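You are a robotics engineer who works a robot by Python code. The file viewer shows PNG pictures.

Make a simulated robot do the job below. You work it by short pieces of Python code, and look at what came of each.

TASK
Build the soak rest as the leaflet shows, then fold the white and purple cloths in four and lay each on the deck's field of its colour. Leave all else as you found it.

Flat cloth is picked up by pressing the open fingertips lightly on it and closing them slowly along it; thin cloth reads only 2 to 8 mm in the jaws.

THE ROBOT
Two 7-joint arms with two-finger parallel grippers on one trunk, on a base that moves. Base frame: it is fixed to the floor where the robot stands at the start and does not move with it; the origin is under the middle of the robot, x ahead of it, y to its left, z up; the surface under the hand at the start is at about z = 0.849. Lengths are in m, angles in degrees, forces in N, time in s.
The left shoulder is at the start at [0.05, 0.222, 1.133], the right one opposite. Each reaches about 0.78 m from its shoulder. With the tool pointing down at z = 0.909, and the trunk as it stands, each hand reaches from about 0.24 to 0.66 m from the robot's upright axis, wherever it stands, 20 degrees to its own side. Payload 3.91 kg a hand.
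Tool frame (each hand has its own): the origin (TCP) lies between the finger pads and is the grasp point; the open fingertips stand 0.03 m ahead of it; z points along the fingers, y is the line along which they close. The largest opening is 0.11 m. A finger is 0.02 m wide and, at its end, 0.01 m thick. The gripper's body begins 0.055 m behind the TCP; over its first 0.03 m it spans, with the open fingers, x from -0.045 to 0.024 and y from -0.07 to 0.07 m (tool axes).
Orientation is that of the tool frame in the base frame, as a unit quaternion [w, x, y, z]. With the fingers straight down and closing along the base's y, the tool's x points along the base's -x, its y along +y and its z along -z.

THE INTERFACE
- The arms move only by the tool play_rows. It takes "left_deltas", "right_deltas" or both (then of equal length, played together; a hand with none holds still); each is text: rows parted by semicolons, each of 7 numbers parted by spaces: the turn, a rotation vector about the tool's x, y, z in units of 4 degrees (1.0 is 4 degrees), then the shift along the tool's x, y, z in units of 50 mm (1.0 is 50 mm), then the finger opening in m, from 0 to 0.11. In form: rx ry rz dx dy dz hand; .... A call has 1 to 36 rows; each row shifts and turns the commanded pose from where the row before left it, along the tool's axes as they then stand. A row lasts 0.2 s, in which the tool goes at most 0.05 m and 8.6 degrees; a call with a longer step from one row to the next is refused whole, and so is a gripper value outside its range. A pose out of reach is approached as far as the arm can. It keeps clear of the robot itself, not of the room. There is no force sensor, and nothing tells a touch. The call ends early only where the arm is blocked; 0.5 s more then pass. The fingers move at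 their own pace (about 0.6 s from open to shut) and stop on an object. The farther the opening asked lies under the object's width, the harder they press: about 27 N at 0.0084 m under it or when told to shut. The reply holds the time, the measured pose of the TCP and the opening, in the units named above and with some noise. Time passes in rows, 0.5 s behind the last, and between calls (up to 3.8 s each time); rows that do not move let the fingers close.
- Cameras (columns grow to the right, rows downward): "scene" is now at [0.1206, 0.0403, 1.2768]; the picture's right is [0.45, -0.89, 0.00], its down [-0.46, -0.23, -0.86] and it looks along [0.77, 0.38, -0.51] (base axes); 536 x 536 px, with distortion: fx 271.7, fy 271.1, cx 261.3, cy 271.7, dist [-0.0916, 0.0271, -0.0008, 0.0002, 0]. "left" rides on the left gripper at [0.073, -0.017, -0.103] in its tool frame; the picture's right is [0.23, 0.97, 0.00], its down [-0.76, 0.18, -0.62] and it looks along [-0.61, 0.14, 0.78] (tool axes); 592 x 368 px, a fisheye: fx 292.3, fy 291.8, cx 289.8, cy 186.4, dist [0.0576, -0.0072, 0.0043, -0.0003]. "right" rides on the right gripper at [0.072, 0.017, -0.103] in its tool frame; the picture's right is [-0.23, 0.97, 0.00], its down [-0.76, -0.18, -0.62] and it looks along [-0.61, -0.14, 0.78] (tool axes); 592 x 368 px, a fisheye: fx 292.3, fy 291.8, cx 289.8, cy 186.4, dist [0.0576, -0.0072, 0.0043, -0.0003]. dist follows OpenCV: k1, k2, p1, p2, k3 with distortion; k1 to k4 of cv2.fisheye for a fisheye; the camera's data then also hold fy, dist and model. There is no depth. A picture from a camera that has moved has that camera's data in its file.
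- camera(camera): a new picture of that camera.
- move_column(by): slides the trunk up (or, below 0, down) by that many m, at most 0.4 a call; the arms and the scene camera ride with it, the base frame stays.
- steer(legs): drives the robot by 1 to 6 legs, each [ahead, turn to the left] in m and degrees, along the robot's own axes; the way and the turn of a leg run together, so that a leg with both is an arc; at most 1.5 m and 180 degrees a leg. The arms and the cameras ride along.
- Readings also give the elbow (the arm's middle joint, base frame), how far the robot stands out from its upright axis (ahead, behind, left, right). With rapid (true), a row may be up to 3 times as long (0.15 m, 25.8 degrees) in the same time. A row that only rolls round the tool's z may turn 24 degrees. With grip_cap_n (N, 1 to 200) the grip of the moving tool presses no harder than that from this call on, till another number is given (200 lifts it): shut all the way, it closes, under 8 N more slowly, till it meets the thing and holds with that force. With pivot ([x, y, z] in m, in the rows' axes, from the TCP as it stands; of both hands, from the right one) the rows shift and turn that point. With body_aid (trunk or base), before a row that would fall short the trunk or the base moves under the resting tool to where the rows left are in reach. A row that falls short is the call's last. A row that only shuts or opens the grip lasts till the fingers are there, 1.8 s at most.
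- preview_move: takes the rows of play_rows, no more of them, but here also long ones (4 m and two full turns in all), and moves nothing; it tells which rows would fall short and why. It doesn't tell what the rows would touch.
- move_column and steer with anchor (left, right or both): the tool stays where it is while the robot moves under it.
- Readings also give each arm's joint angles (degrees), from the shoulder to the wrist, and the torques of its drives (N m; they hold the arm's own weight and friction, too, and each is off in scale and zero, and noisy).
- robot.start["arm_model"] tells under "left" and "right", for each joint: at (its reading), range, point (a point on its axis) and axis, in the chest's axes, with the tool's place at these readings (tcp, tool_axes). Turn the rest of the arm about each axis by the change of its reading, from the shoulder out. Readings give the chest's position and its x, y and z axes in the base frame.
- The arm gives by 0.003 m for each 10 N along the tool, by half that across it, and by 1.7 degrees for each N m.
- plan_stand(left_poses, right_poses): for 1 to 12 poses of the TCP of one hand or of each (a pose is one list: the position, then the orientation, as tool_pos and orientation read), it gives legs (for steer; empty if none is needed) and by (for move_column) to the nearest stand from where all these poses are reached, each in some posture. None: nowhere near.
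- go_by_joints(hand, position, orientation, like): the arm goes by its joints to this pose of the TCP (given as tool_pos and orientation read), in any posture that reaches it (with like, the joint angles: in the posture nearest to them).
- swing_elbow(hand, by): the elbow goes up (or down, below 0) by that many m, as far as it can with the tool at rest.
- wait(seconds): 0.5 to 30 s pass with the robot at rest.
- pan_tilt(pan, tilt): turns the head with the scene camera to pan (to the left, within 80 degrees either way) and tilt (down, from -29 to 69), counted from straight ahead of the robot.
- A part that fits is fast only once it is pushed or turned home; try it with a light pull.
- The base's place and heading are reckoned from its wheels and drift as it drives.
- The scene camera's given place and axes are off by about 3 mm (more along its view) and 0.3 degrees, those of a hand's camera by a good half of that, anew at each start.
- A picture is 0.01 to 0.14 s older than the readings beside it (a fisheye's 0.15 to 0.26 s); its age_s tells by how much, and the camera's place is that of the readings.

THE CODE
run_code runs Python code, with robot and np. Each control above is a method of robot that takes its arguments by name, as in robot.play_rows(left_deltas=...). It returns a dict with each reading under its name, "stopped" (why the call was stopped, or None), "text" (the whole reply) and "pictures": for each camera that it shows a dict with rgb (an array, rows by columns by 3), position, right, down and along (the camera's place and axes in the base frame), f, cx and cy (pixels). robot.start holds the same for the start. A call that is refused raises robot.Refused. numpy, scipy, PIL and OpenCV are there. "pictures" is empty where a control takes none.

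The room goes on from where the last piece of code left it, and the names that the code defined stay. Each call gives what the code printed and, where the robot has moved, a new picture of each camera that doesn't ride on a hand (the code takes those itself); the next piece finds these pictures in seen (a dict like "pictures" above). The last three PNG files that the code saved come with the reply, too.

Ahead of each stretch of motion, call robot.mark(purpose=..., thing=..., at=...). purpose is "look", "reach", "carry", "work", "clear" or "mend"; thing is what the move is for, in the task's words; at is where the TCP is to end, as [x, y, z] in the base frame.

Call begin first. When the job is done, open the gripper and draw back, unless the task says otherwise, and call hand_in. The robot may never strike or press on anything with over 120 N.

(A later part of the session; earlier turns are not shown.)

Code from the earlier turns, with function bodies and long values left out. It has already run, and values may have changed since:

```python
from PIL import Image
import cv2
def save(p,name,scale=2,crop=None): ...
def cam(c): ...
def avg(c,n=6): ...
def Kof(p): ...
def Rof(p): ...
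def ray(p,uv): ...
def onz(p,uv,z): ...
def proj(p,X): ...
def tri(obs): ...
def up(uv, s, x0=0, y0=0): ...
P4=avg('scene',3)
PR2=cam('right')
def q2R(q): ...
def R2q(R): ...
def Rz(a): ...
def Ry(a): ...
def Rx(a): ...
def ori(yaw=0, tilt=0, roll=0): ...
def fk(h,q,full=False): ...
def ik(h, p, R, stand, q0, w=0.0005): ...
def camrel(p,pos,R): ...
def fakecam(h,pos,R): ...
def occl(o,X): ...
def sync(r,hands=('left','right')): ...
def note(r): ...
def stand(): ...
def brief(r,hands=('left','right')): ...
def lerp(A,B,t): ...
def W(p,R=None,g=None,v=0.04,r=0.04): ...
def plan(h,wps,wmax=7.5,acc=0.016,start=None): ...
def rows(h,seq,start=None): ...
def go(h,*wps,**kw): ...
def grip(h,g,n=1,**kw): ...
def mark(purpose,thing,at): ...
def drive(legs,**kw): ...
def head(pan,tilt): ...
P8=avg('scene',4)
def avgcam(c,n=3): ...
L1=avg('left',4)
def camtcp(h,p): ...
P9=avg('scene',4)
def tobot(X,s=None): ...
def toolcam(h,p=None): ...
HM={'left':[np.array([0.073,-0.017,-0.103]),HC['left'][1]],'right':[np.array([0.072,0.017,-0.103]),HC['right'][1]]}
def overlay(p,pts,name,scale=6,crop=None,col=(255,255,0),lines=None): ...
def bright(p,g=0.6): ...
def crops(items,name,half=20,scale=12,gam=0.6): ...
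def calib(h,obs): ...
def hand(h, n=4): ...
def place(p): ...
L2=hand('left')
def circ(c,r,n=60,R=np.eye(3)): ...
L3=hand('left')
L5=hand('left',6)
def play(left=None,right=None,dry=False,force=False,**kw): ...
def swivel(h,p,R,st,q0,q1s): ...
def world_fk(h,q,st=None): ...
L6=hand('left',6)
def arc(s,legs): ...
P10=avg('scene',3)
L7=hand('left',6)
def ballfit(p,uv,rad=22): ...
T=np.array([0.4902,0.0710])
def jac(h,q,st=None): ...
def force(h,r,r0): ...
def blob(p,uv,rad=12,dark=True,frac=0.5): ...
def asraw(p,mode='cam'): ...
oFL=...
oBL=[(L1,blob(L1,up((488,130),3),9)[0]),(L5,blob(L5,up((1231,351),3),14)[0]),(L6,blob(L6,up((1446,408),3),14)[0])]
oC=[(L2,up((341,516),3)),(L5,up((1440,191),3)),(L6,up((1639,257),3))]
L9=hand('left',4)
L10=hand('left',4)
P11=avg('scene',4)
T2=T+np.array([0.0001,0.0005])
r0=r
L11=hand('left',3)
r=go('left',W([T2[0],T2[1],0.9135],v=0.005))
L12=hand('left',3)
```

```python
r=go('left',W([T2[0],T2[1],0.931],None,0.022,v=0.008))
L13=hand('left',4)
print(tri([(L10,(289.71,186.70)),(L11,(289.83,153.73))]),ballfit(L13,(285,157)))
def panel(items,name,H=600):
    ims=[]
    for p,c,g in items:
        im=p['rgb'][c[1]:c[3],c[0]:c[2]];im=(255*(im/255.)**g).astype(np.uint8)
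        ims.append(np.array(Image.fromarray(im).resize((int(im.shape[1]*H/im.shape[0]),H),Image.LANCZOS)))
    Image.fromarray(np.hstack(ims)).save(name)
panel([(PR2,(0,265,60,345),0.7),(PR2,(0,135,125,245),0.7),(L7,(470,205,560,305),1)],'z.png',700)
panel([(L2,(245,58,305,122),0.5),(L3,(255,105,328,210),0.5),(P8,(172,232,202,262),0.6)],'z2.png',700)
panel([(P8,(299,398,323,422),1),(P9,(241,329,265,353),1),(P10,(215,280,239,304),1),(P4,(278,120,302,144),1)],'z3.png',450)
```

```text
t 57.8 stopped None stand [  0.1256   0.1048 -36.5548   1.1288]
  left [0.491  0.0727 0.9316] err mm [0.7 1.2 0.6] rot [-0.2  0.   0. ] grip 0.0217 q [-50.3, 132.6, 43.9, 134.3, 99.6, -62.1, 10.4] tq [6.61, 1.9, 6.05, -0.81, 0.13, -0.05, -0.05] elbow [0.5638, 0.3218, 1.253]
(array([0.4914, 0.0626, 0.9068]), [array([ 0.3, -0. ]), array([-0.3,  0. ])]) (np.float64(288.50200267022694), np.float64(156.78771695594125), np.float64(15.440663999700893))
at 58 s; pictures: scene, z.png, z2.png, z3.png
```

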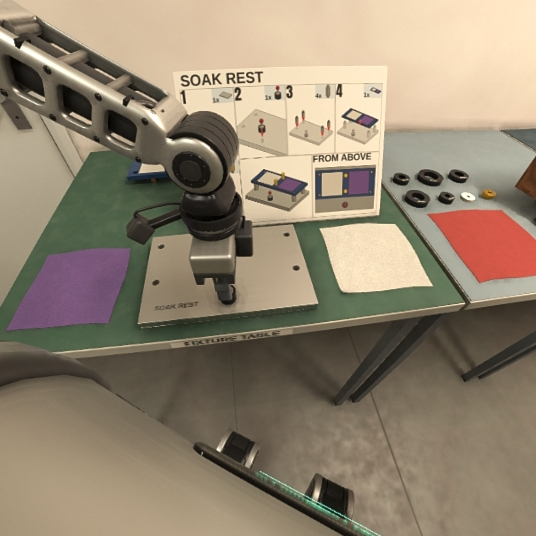

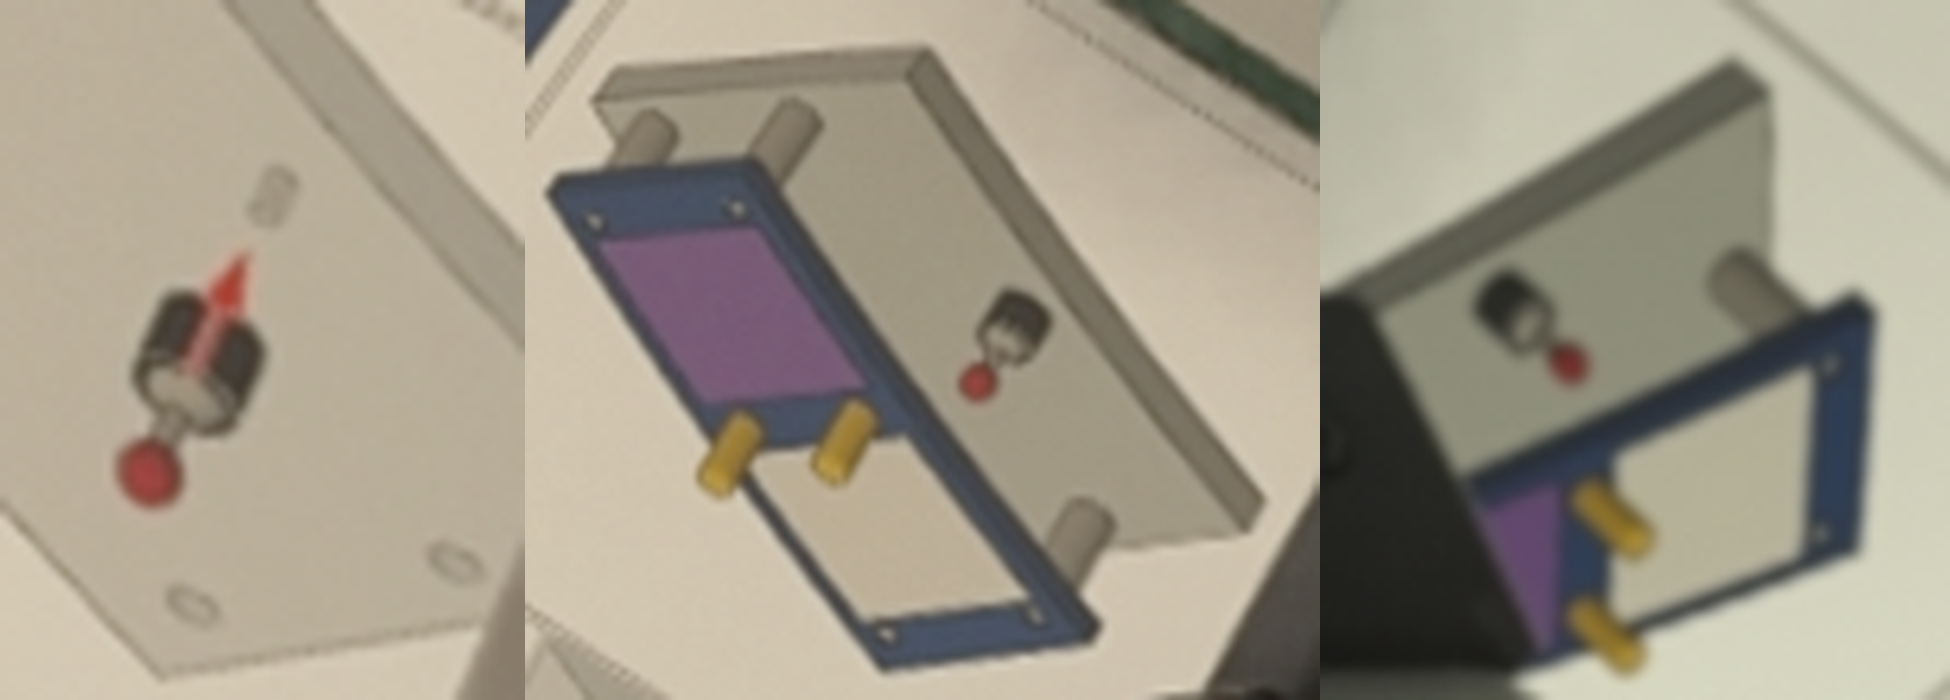

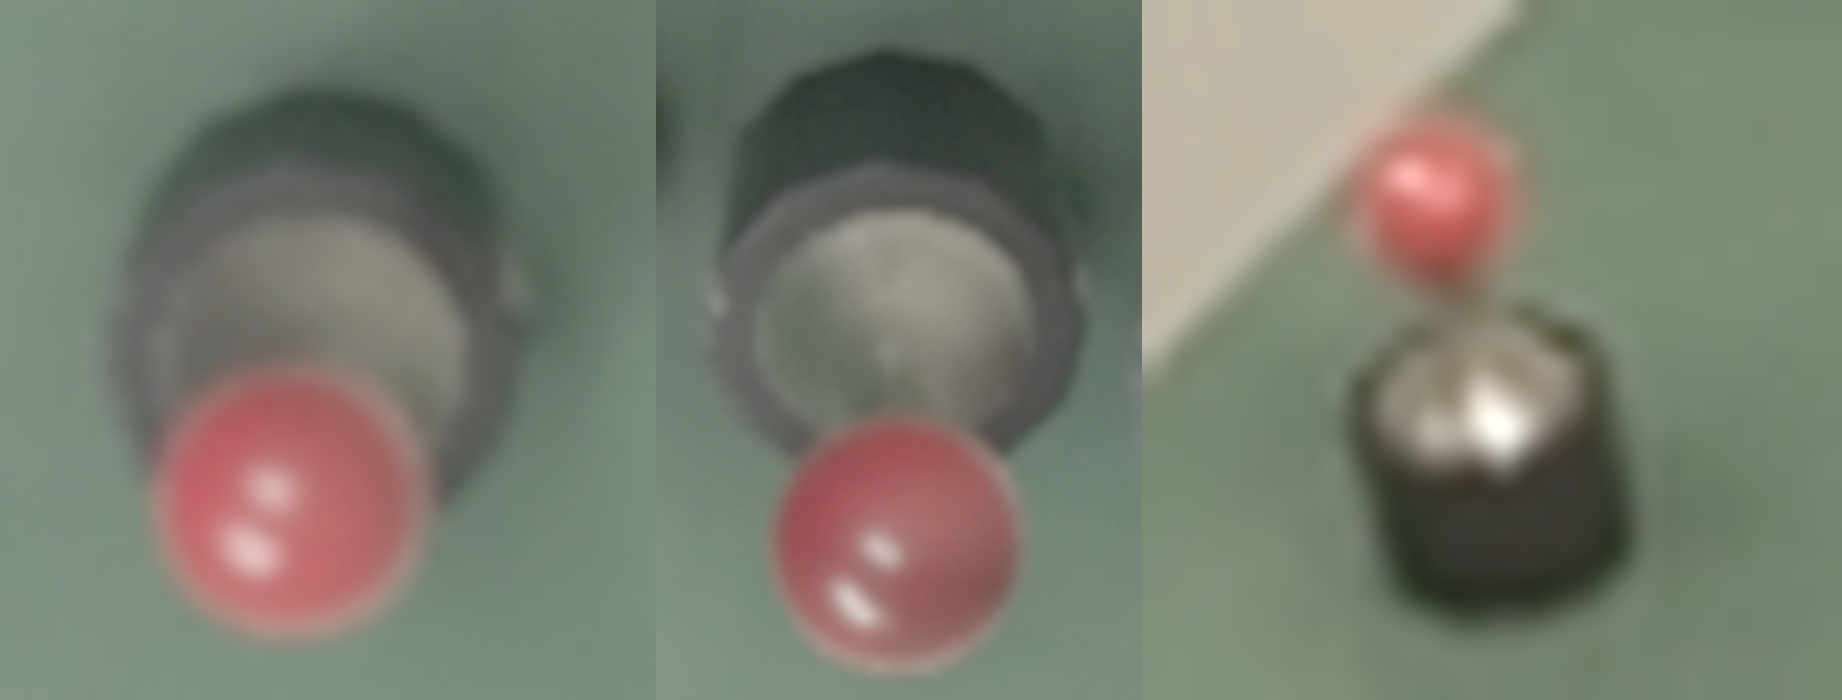

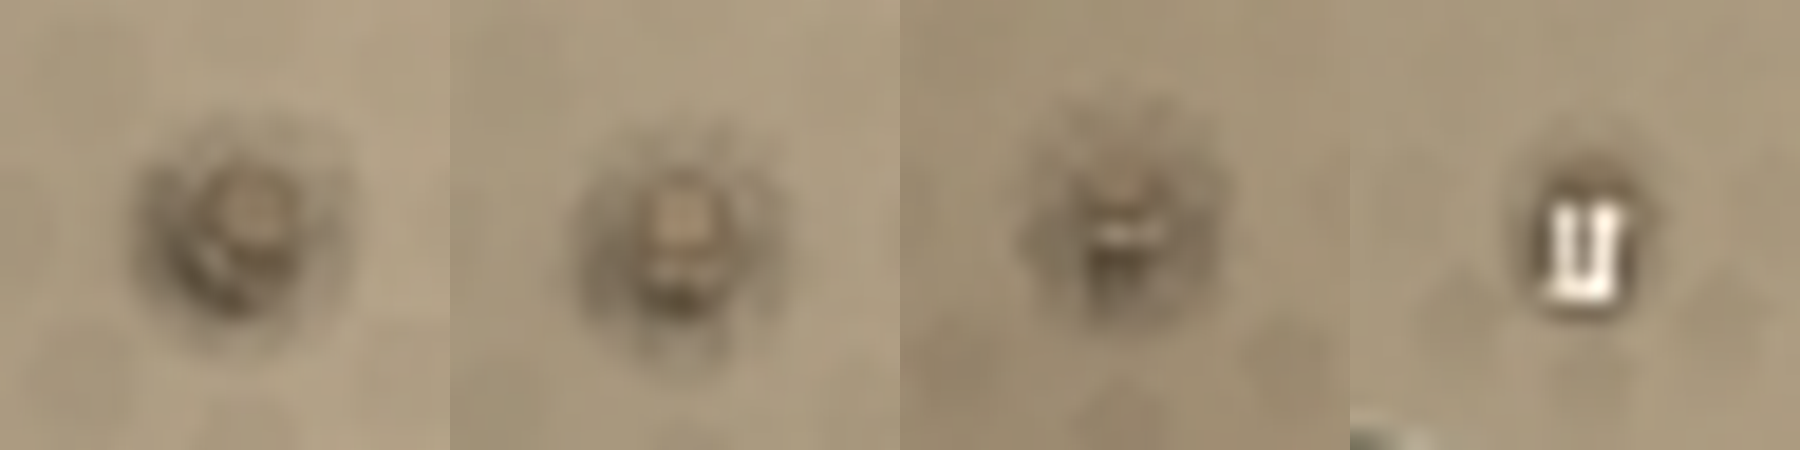

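```python
mark('work','stylus with the red ball',[T2[0],T2[1],0.9045])
r=go('left',W([T2[0],T2[1],0.931],None,0.036,v=0.001,r=0),W([T2[0],T2[1],0.910],None,0.036,v=0.012))
r=grip('left',0.0,grip_cap_n=14)
r0=r;z0=r['left_tool_pos'][2]
Lg=hand('left',3)
r=go('left',W([T2[0],T2[1],0.9078],v=0.004))
for yaw in (-88,-76,-64,-52,-40):
    r=play(left=plan('left',[W(None,ori(yaw))],wmax=3))
    Lh=hand('left',2);print(yaw,'dz',round((r['left_tool_pos'][2]-z0)*1000,1),ballfit(Lh,(289,180)),ballfit(Lg,(289,180)))
    if r['left_tool_pos'][2]-z0<-0.0016: break
Image.fromarray(np.hstack([bright(p)['rgb'][60:230,210:370] for p in (Lg,Lh)])).resize((1600,850),Image.BICUBIC).save('l.png')
```

```text
t 58.7 stopped None stand [  0.1256   0.1048 -36.5548   1.1288]
  left [0.49   0.0725 0.9097] err mm [-0.3  1.  -0.3] rot [-0.2 -0.1  0. ] grip 0.0359 q [-53.5, 133.9, 42.0, 133.9, 95.3, -59.1, 12.4] tq [6.3, 1.93, 5.63, -0.23, -0.07, 0.05, 0.04] elbow [0.5671, 0.3088, 1.2455]
t 59.5 stopped None stand [  0.1256   0.1047 -36.5548   1.1288]
  left [0.4898 0.0726 0.9098] err mm [-0.5  1.1 -0.2] rot [-0.2  0.  -0.1] grip 0.0276 q [-53.5, 133.9, 42.0, 133.9, 95.3, -59.2, 12.3] tq [6.38, 1.79, 5.8, -0.49, -0.05, 0.0, 0.0] elbow [0.5671, 0.3088, 1.2455]
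t 60.0 stopped None stand [  0.1254   0.1049 -36.5548   1.1289]
  left [0.4898 0.0726 0.9097] err mm [-0.5  1.1  1.9] rot [-0.2 -0.1 -0.1] grip 0.0276 q [-53.6, 133.9, 42.0, 133.9, 95.3, -59.1, 12.3] tq [5.01, 2.42, 4.26, -0.67, -0.17, 0.23, 0.0] elbow [0.5671, 0.3088, 1.2455]
t 61.6 stopped None stand [  0.1255   0.1046 -36.5628   1.1285]
  left [0.4912 0.0707 0.9089] err mm [ 0.9 -0.8  1.1] rot [-0.4 -0.1 -0.3] grip 0.0276 q [-53.7, 133.9, 42.1, 134.0, 95.0, -59.0, 24.3] tq [6.18, 1.09, 3.98, -0.1, 0.16, -0.14, 0.11] elbow [0.5663, 0.3094, 1.2414]
-88 dz -0.9 (np.float64(288.9176346356917), np.float64(184.30728616684266), np.float64(17.362012044001403)) (np.float64(288.2707182320442), np.float64(184.73038674033148), np.float64(16.97263818610208))
t 63.2 stopped None stand [  0.1252   0.1048 -36.5548   1.1286]
  left [0.4911 0.0707 0.9087] err mm [ 0.8 -0.8  0.9] rot [-0.   0.2 -0.2] grip 0.0262 q [-53.3, 134.6, 41.5, 133.6, 95.7, -58.6, 36.2] tq [6.35, 1.62, 5.27, -1.54, -0.38, 0.01, 0.04] elbow [0.5681, 0.306, 1.2477]
-76 dz -1.1 (np.float64(288.69042769857435), np.float64(184.8910386965377), np.float64(17.679940843579836)) (np.float64(288.2707182320442), np.float64(184.73038674033148), np.float64(16.97263818610208))
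t 64.7 stopped None stand [  0.1253   0.1047 -36.5548   1.1291]
  left [0.491  0.0707 0.9084] err mm [ 0.7 -0.8  0.6] rot [ 0.1  0.1 -0.8] grip 0.0268 q [-53.8, 134.3, 41.9, 133.7, 95.2, -58.9, 47.8] tq [6.96, 0.93, 5.1, -1.66, -0.05, -0.07, 0.31] elbow [0.5676, 0.3088, 1.2438]
-64 dz -1.4 (np.float64(288.2931726907631), np.float64(185.71887550200802), np.float64(17.805522925178455)) (np.float64(288.2707182320442), np.float64(184.73038674033148), np.float64(16.97263818610208))
t 66.3 stopped None stand [  0.1252   0.1048 -36.5548   1.1292]
  left [0.4904 0.0708 0.9084] err mm [ 0.1 -0.7  0.6] rot [-0.1 -0.2 -0.6] grip 0.0275 q [-53.3, 134.8, 41.2, 133.7, 95.2, -58.2, 60.3] tq [6.34, 1.92, 4.55, -1.7, -0.25, -0.06, 0.22] elbow [0.5701, 0.3067, 1.2469]
-52 dz -1.4 (np.float64(289.1369168356998), np.float64(184.8864097363083), np.float64(17.715912276177527)) (np.float64(288.2707182320442), np.float64(184.73038674033148), np.float64(16.97263818610208))
t 67.9 stopped None stand [  0.1252   0.1047 -36.5548   1.1292]
  left [0.4903 0.071  0.9081] err mm [ 0.  -0.5  0.3] rot [-0.1 -0.1 -0.1] grip 0.0274 q [-52.8, 135.3, 40.6, 133.6, 95.6, -57.6, 72.5] tq [6.38, 1.99, 4.13, -1.59, -0.21, -0.18, 0.11] elbow [0.5674, 0.3033, 1.2515]
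-40 dz -1.7 (np.float64(288.9128712871287), np.float64(185.35940594059406), np.float64(17.93022545997759)) (np.float64(288.2707182320442), np.float64(184.73038674033148), np.float64(16.97263818610208))
at 68 s; pictures: scene, l.png
```

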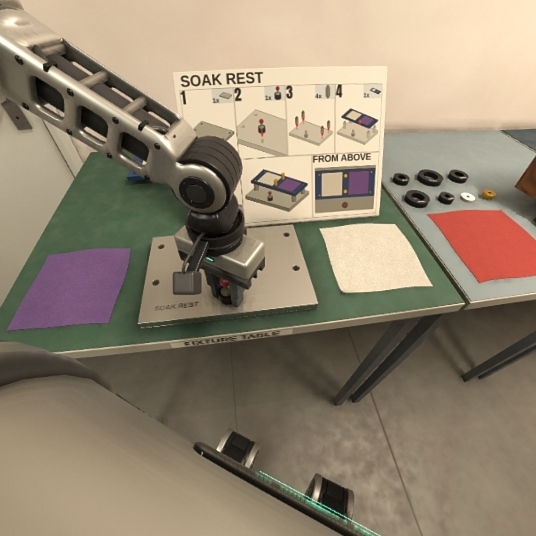

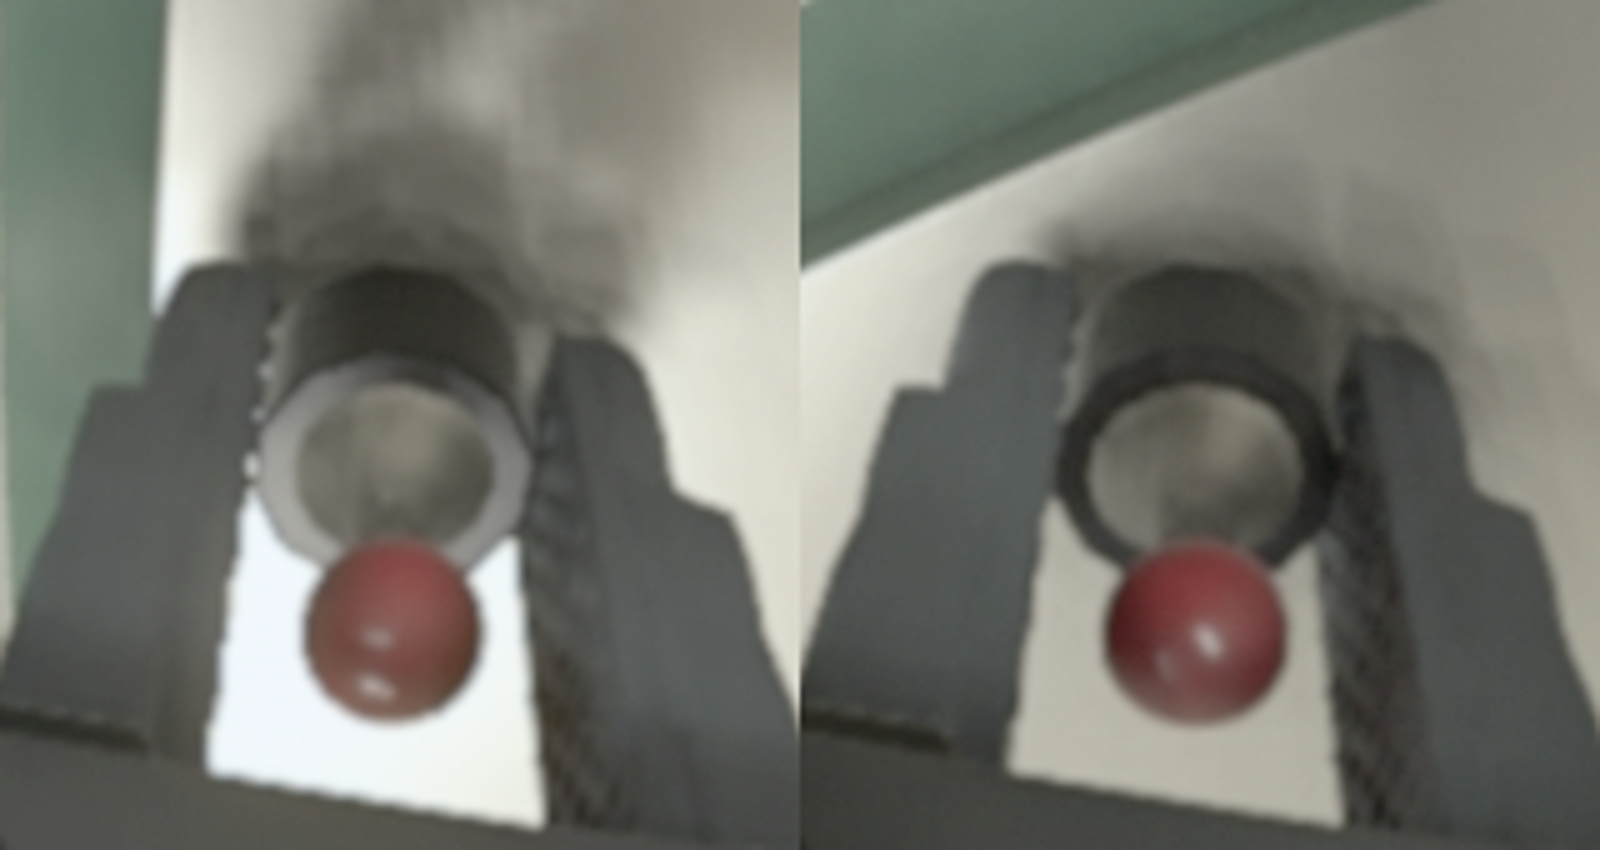

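```python
LFP=np.array([[0.697,0.118,0.849],[0.667,-0.305,0.849],[0.852,0.107,1.116]])
e1=(LFP[1]-LFP[0]);e1/=np.linalg.norm(e1);nrm=np.cross(e1,LFP[2]-LFP[0]);nrm/=np.linalg.norm(nrm);e2=np.cross(nrm,e1)
def onleaf(p,uv):
    d=ray(p,uv);t=((LFP[0]-p['position'])@nrm)/(d@nrm);X=p['position']+d*t[:,None]-LFP[0];return np.c_[X@e1,X@e2]
f=lambda u:up(np.array(u)-[525,0],700/110,0,135)
A,B,C,A2,B2,C2,ball=onleaf(PR2,[f(u) for u in[(907,77),(594,98),(1247,533),(929,46),(615,67),(1266,501),(978,382)]])
print(A-A2,B-B2,C-C2)
cs=onz(P9,[up(u,3) for u in[(456,1078),(1069,1085),(1006,767),(534,763)]],0.8695);print(cs,np.linalg.norm(cs[1]-cs[0]),np.linalg.norm(cs[2]-cs[1]))
sd=onz(P9,up((759,1030),3),0.8695);ab=np.linalg.lstsq(np.c_[cs[1]-cs[0],cs[2]-cs[1]],sd-cs[0],rcond=None)[0];print(ab)
S=C+(A-C)*ab[0]+(B-A)*ab[1];print(S,ball-S,'height by thickness',(ball-S)[1]/(A-A2)[1]*0.0205)
ex=(A-C)/np.linalg.norm(cs[1]-cs[0]);ey=(B-A)/np.linalg.norm(cs[2]-cs[1]);sx=np.hypot(ex[0],ey[0]);sy=np.hypot(ex[1],ey[1]);vz=np.sqrt(sx**2-sy**2)
print(sx,sy,vz,'ball height',(ball-S)[1]/vz,'thick',(A-A2)[1]/vz)
def rect(p,x0,x1,y0,y1,res):
    xs,ys=np.meshgrid(np.arange(x0,x1,res),np.arange(y1,y0,-res));X=LFP[0]+xs[...,None]*e1+ys[...,None]*e2
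    u=proj(p,X.reshape(-1,3)).reshape(xs.shape+(2,)).astype(np.float32);return cv2.remap(p['rgb'],u[...,0],u[...,1],cv2.INTER_CUBIC)
Image.fromarray(np.hstack([rect(PR2,0.09,0.29,0.0,0.28,0.00025),rect(Lh,0.09,0.29,0,0.28,0.00025)])).save('z.png')
save(bright(Lh,0.8),'l.png',3)
P12=avg('scene',4);save(P12,'s.png',14,(195,255,265,320))
```

```text
[-0.      0.0067] [-0.0002  0.0064] [0.0002 0.0065]
[[ 0.476   0.2155  0.8695]
 [ 0.4569 -0.0755  0.8695]
 [ 0.6572 -0.089   0.8695]
 [ 0.6769  0.2037  0.8695]] 0.29161635406483183 0.20069988161527078
[0.494  0.1372]
[0.1707 0.0545] [0.0006 0.0147] height by thickness 0.044875959237871195
0.39495024765801845 0.20776846851060396 0.33588385138003923 ball height 0.043820220343591405 thick 0.020017722903302948
at 68 s; pictures: z.png, l.png, s.png
```

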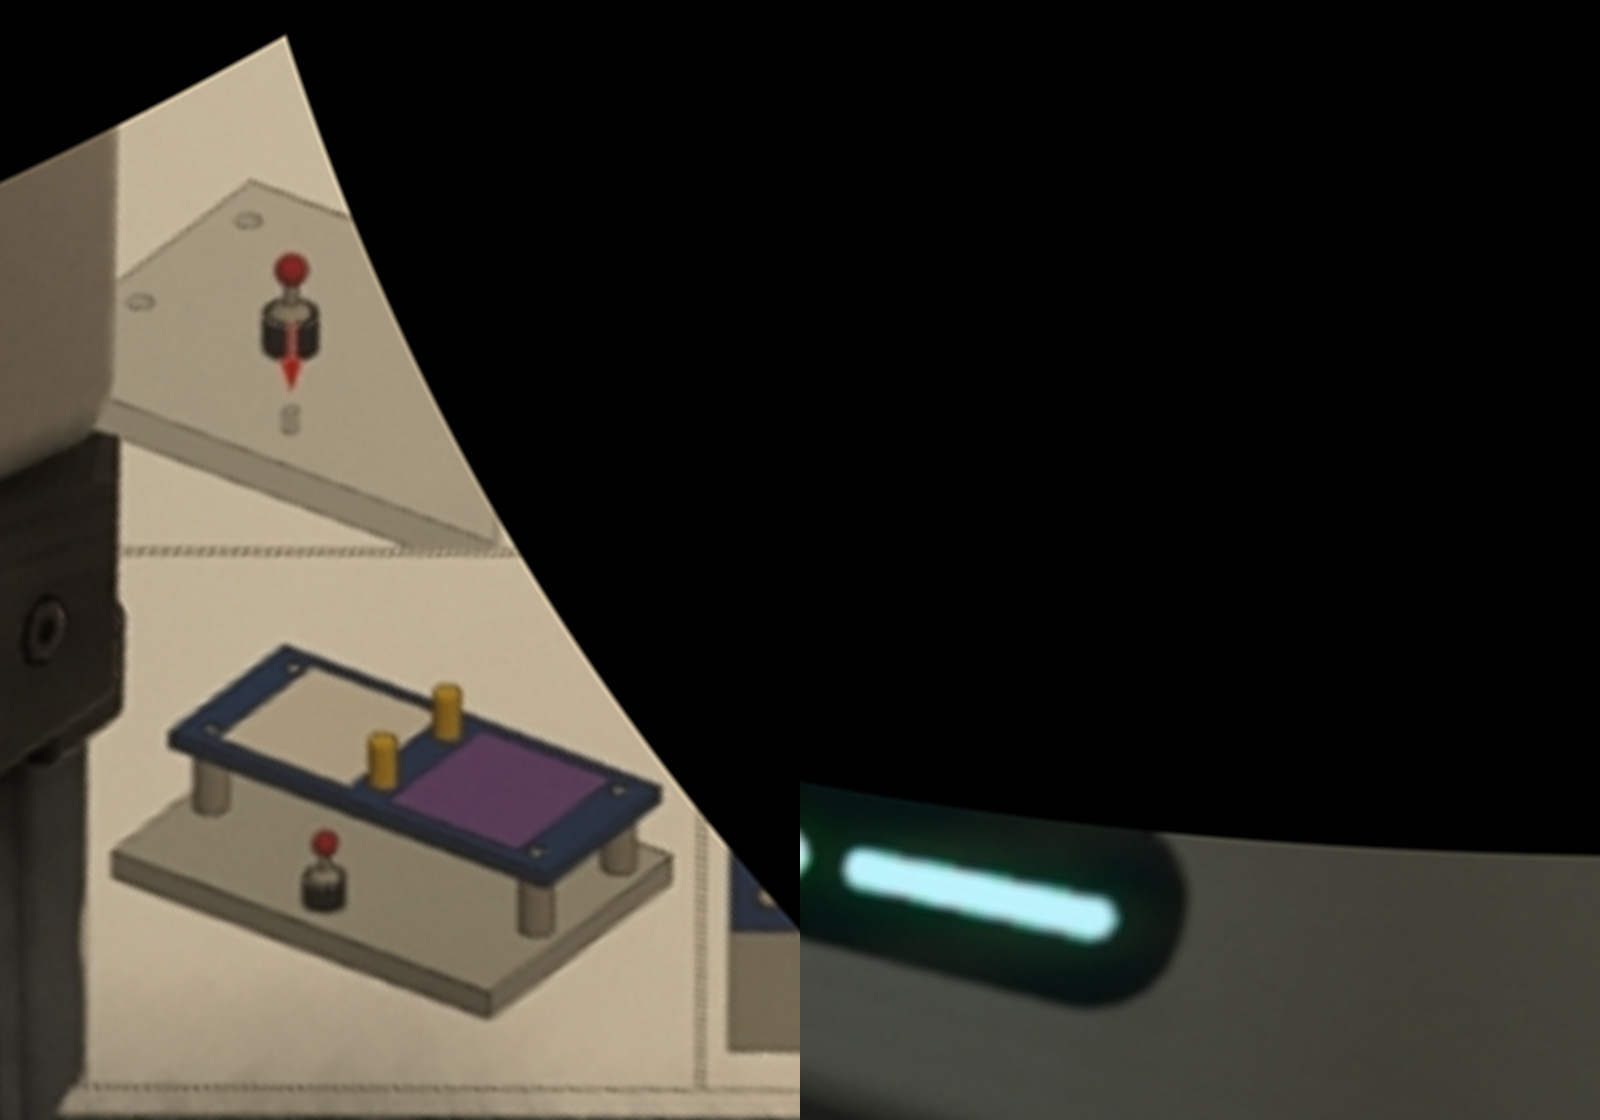

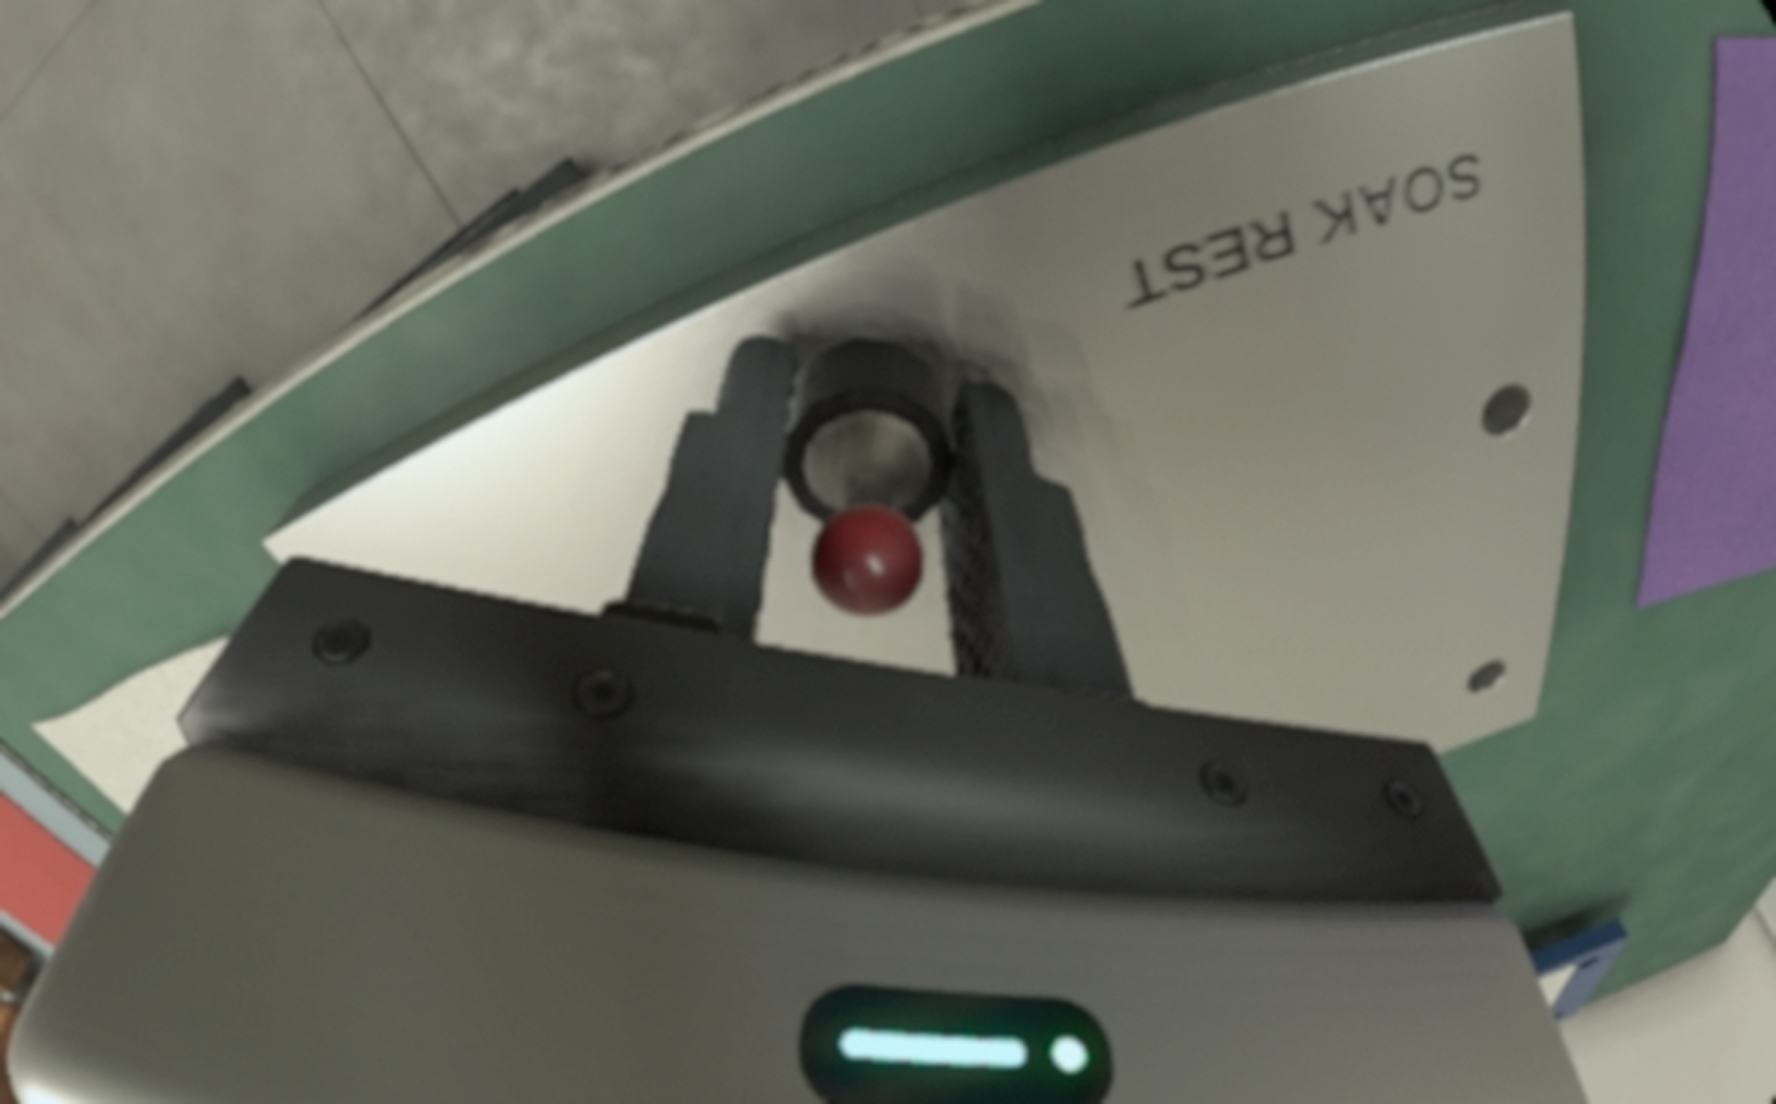

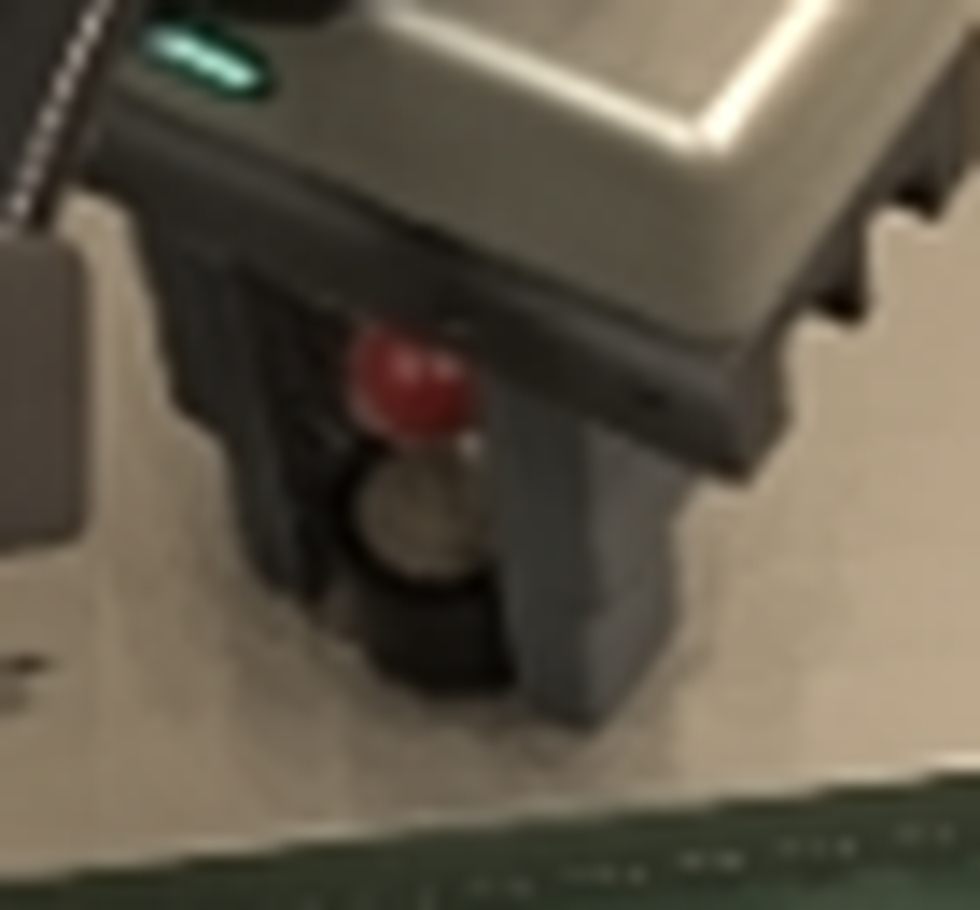

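```python
r0=r
r=grip('left',0.0,grip_cap_n=200)
r=go('left',W([T2[0],T2[1],0.9005],v=0.003))
print(force('left',r,r0))
Li=hand('left',3);print(ballfit(Li,(289,180)),Li['camtcp'][0]-Lh['camtcp'][0])
save(bright(Li,0.8),'l.png',4,(150,40,450,240))
```

```text
t 68.4 stopped None stand [  0.1252   0.1048 -36.5548   1.1292]
  left [0.4904 0.071  0.9081] err mm [ 0.1 -0.5  0.3] rot [ 0.  -0.   0.1] grip 0.0269 q [-52.9, 135.3, 40.6, 133.6, 95.7, -57.6, 72.5] tq [6.16, 1.53, 4.41, -1.56, -0.47, -0.16, 0.05] elbow [0.5675, 0.3035, 1.2502]
t 69.5 stopped None stand [  0.1257   0.105  -36.5548   1.1282]
  left [0.4905 0.071  0.9073] err mm [ 0.2 -0.5  6.8] rot [-0.1 -0.2  0.2] grip 0.0269 q [-53.0, 135.5, 40.4, 133.6, 95.2, -57.4, 73.1] tq [3.1, 2.58, 1.36, -0.53, -0.47, 0.45, -0.04] elbow [0.5653, 0.3044, 1.2502]
[ -1.3998  -0.8656 -13.1533]
(np.float64(289.1656804733728), np.float64(186.18639053254438), np.float64(17.965695772509445)) [-0.0001 -0.0005 -0.0014]
at 69 s; pictures: scene, l.png
```

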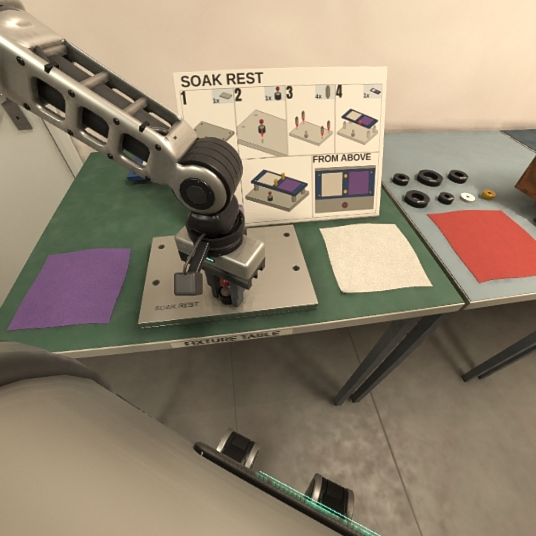

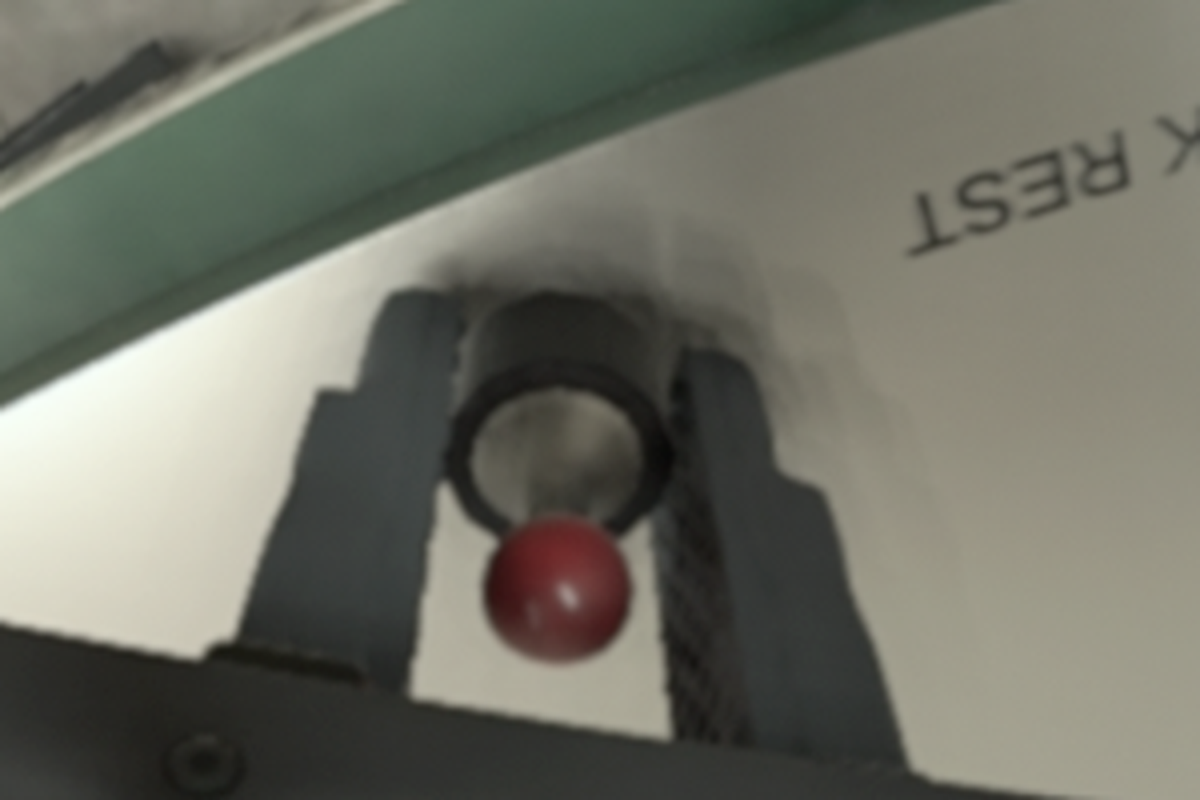

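```python
mark('work','stylus with the red ball',[T2[0],T2[1],0.911])
r=go('left',W([T2[0],T2[1],0.9112],v=0.004))
print(force('left',r,r0))
Lj=hand('left',3);print(ballfit(Lj,(289,180)),Lj['camtcp'][0]-Li['camtcp'][0])
for p in (Lh,Li,Lj): print(blob(p,up((1505,410),3),14))
```

```text
t 70.6 stopped None stand [  0.1261   0.104  -36.5548   1.1285]
  left [0.4908 0.0716 0.9113] err mm [0.5 0.1 0.1] rot [-0.3  0.2  0.1] grip 0.0267 q [-52.0, 135.0, 40.5, 133.8, 96.4, -57.9, 72.1] tq [6.83, 2.05, 5.72, -0.56, 0.21, -0.34, -0.08] elbow [0.5642, 0.307, 1.2517]
[-3.6458 -0.0656  5.2787]
(np.float64(289.14814814814815), np.float64(186.67056530214424), np.float64(18.071688997561054)) [0.     0.0016 0.0043]
(array([501.3663, 136.0111]), (12.700291951497396, 18.851434071858723))
(array([500.676 , 139.0922]), (12.495841979980469, 18.825342814127605))
(array([498.0493, 136.7971]), (12.55535888671875, 18.631329854329426))
at 71 s; pictures: scene
```

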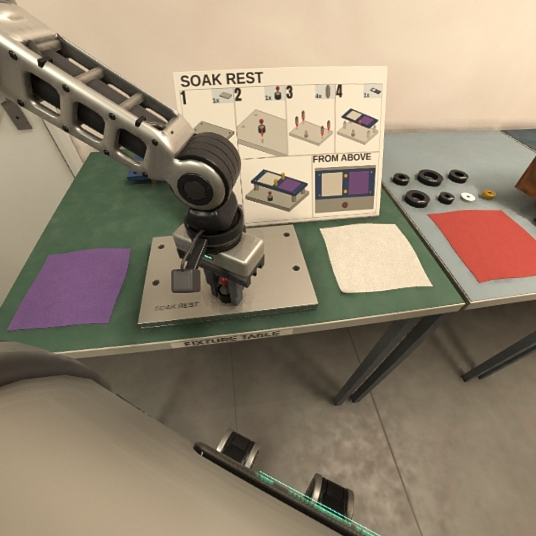

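```python
mark('mend','stylus with the red ball',[T2[0],T2[1],0.945])
Rr=ori(-40)
r=go('left',W([T2[0],T2[1],0.93],v=0.015,r=0.01),W(np.array([T2[0],T2[1],0.94])-0.012*Rr[:,0],v=0.015))
Lk=hand('left',12)
sp=proj(Lk,[T2[0],T2[1],0.875]);print(sp)
panel([(Lk,(int(sp[0])-18,int(sp[1])-18,int(sp[0])+18,int(sp[1])+18),1),(Lk,(220,60,360,210),0.7)],'z.png',800)
P13=avg('scene',8)
for p in (P10,P13):
    print(proj(p,[T2[0],T2[1],0.875]),[onz(p,blob(p,proj(p,X),6)[0],0.8695) for X in ([0.555,0.191,0.8695],[0.645,0.185,0.8695])])
save(P13,'s.png',14,(195,255,265,320))
```

```text
t 71.7 stopped None stand [  0.1263   0.1041 -36.5548   1.1284]
  left [0.5016 0.0635 0.9403] err mm [ 2.1 -0.3  0.3] rot [0.  0.1 0. ] grip 0.0267 q [-48.3, 134.5, 43.0, 131.5, 103.3, -61.6, 67.3] tq [6.46, 2.38, 6.55, -1.56, 0.13, 0.0, -0.05] elbow [0.557, 0.3162, 1.264]
[293.4164  92.1917]
[225.5067 293.5291] [array([0.5553, 0.1914, 0.8695]), array([0.6463, 0.1853, 0.8695])]
[226.6412 299.5542] [array([0.5555, 0.1914, 0.8695]), array([0.6464, 0.1852, 0.8695])]
at 72 s; pictures: scene, z.png, s.png
```

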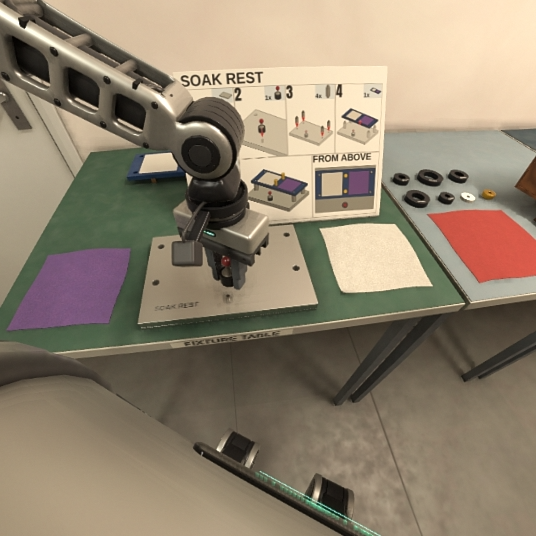

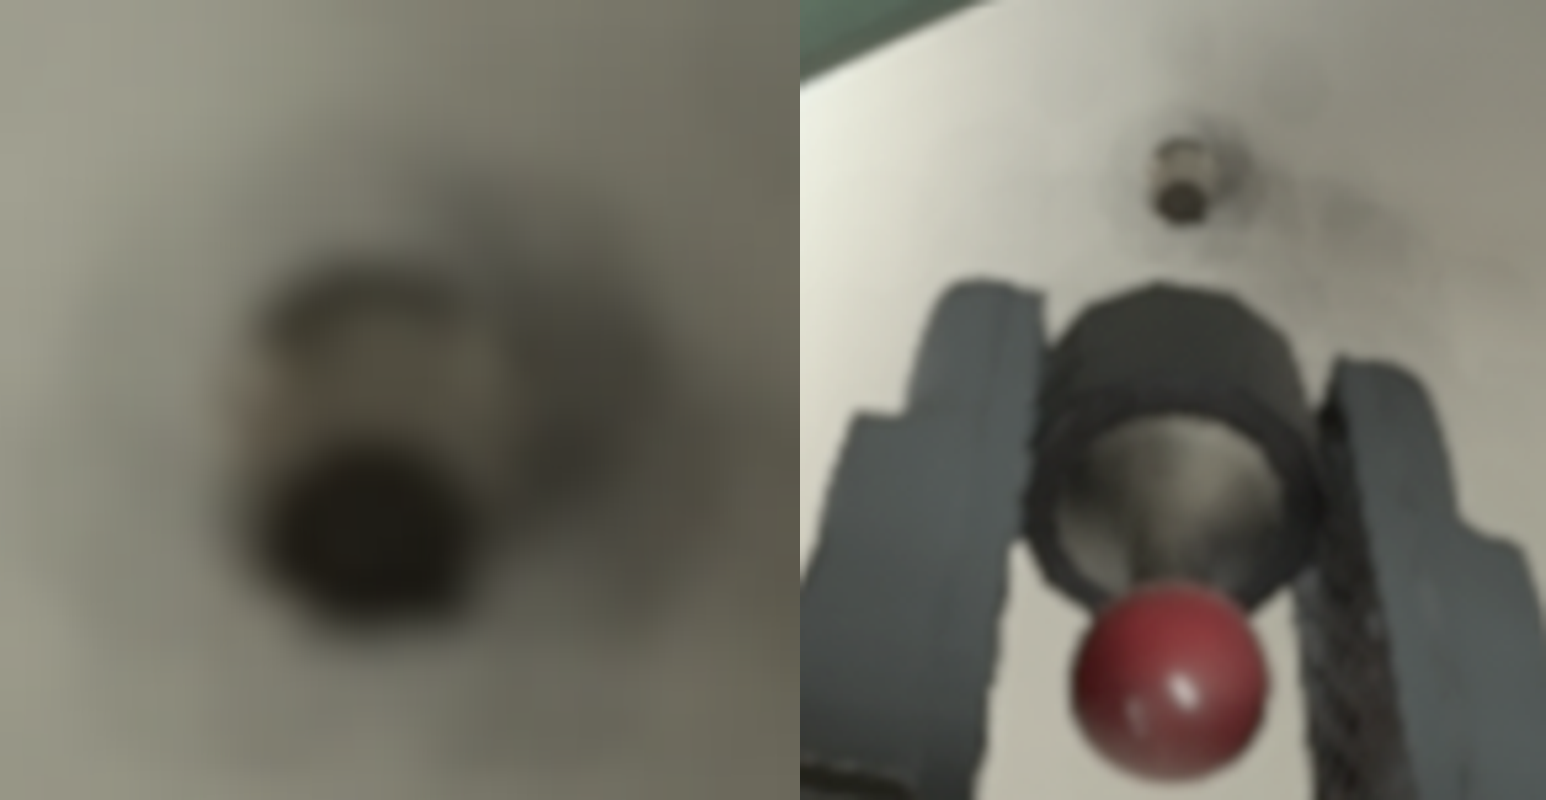

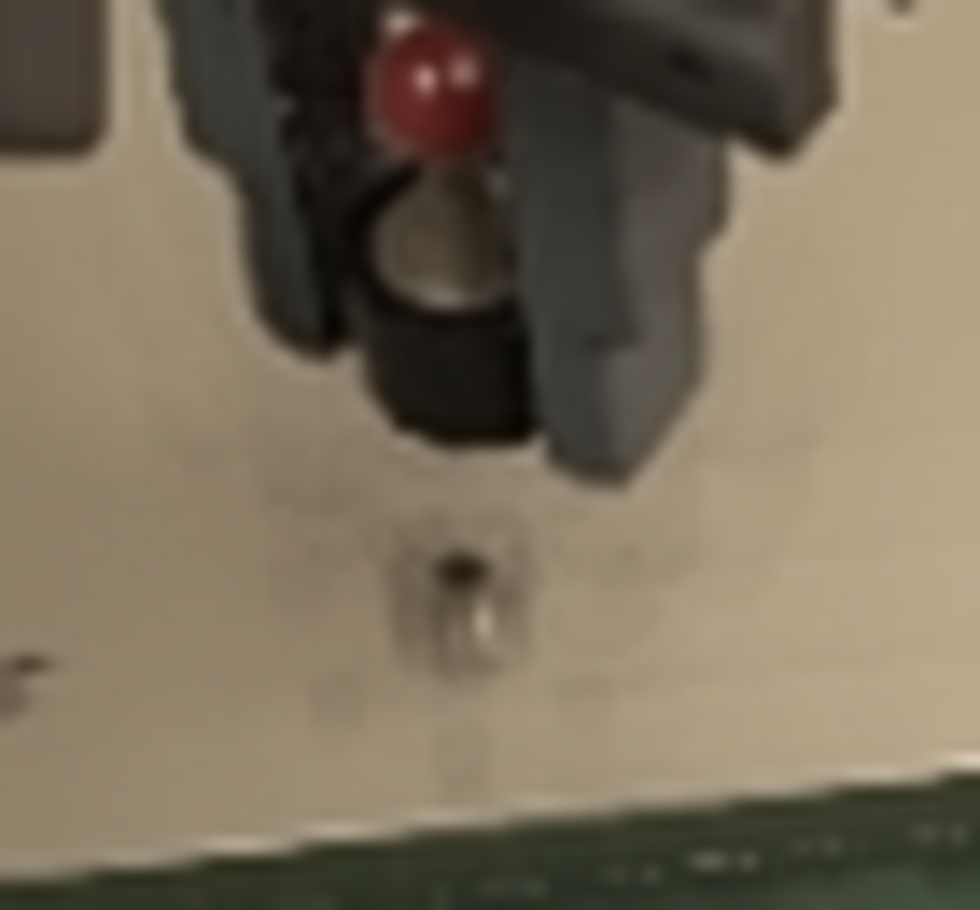

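```python
uv=up((368,528),800/36,275,74)
print(onz(Lk,uv,0.8815), ballfit(Lk,(289,186)))
tc=toolcam('left',Lk);print(onz(tc,ballfit(Lk,(289,186))[:2],-0.0129))
overlay(bright(Lk,0.8),[],'z.png',11,(250,75,330,185),lines=[proj(tc,circ([0,0,z],0.0134)) for z in(0.0315,0.0115)]+[proj(Lk,circ(list(onz(Lk,uv,0.8815)[:2])+[z],0.004)) for z in(0.8695,0.8815)])
```

```text
[0.4904 0.0699 0.8815] (np.float64(289.28653846153844), np.float64(186.61153846153846), np.float64(18.19456736586892))
[ 0.0009  0.0002 -0.0129]
at 72 s; pictures: z.png
```

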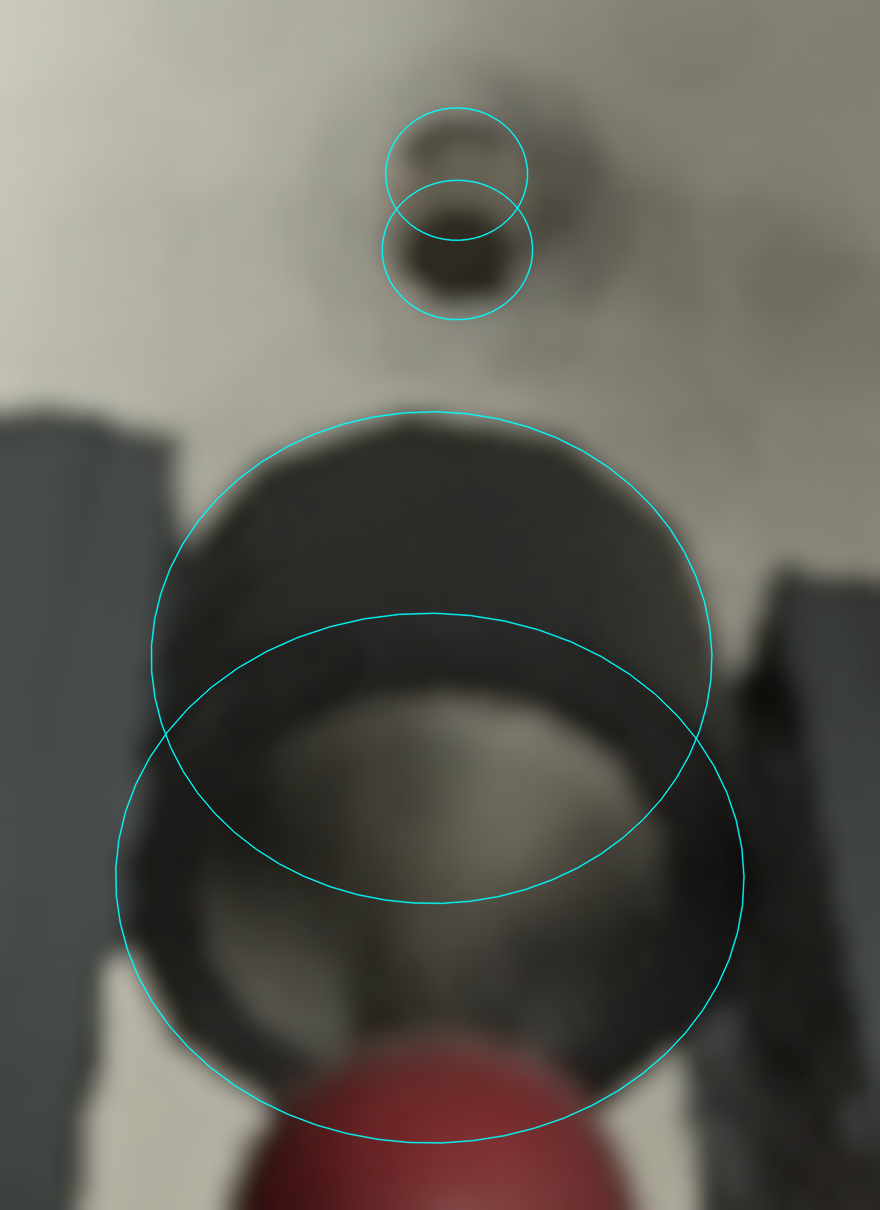

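```python
T2=np.array([0.4902,0.0706])
mark('work','stylus with the red ball',[T2[0],T2[1],0.901])
r=go('left',W([T2[0],T2[1],0.922],v=0.02,r=0.008),W([T2[0],T2[1],0.9015],v=0.005))
Ll=hand('left',3);print(ballfit(Ll,(289,180)),Ll['camtcp'][0],blob(Ll,up((1505,410),3),14))
```

```text
t 73.0 stopped None stand [  0.1265   0.1056 -36.5468   1.1298]
  left [0.4911 0.071  0.9071] err mm [0.9 0.4 5.6] rot [-0.1 -0.1  0.1] grip 0.0267 q [-53.3, 135.4, 40.7, 133.5, 95.2, -57.6, 72.8] tq [4.08, 2.53, 2.31, -0.29, -0.24, 0.4, 0.03] elbow [0.5684, 0.3026, 1.2468]
(np.float64(289.2189349112426), np.float64(186.7889546351085), np.float64(17.965695772509445)) [0.4907 0.071  0.9069] (array([501.6729, 138.8827]), (12.559060414632162, 18.866497039794922))
at 73 s; pictures: scene
```

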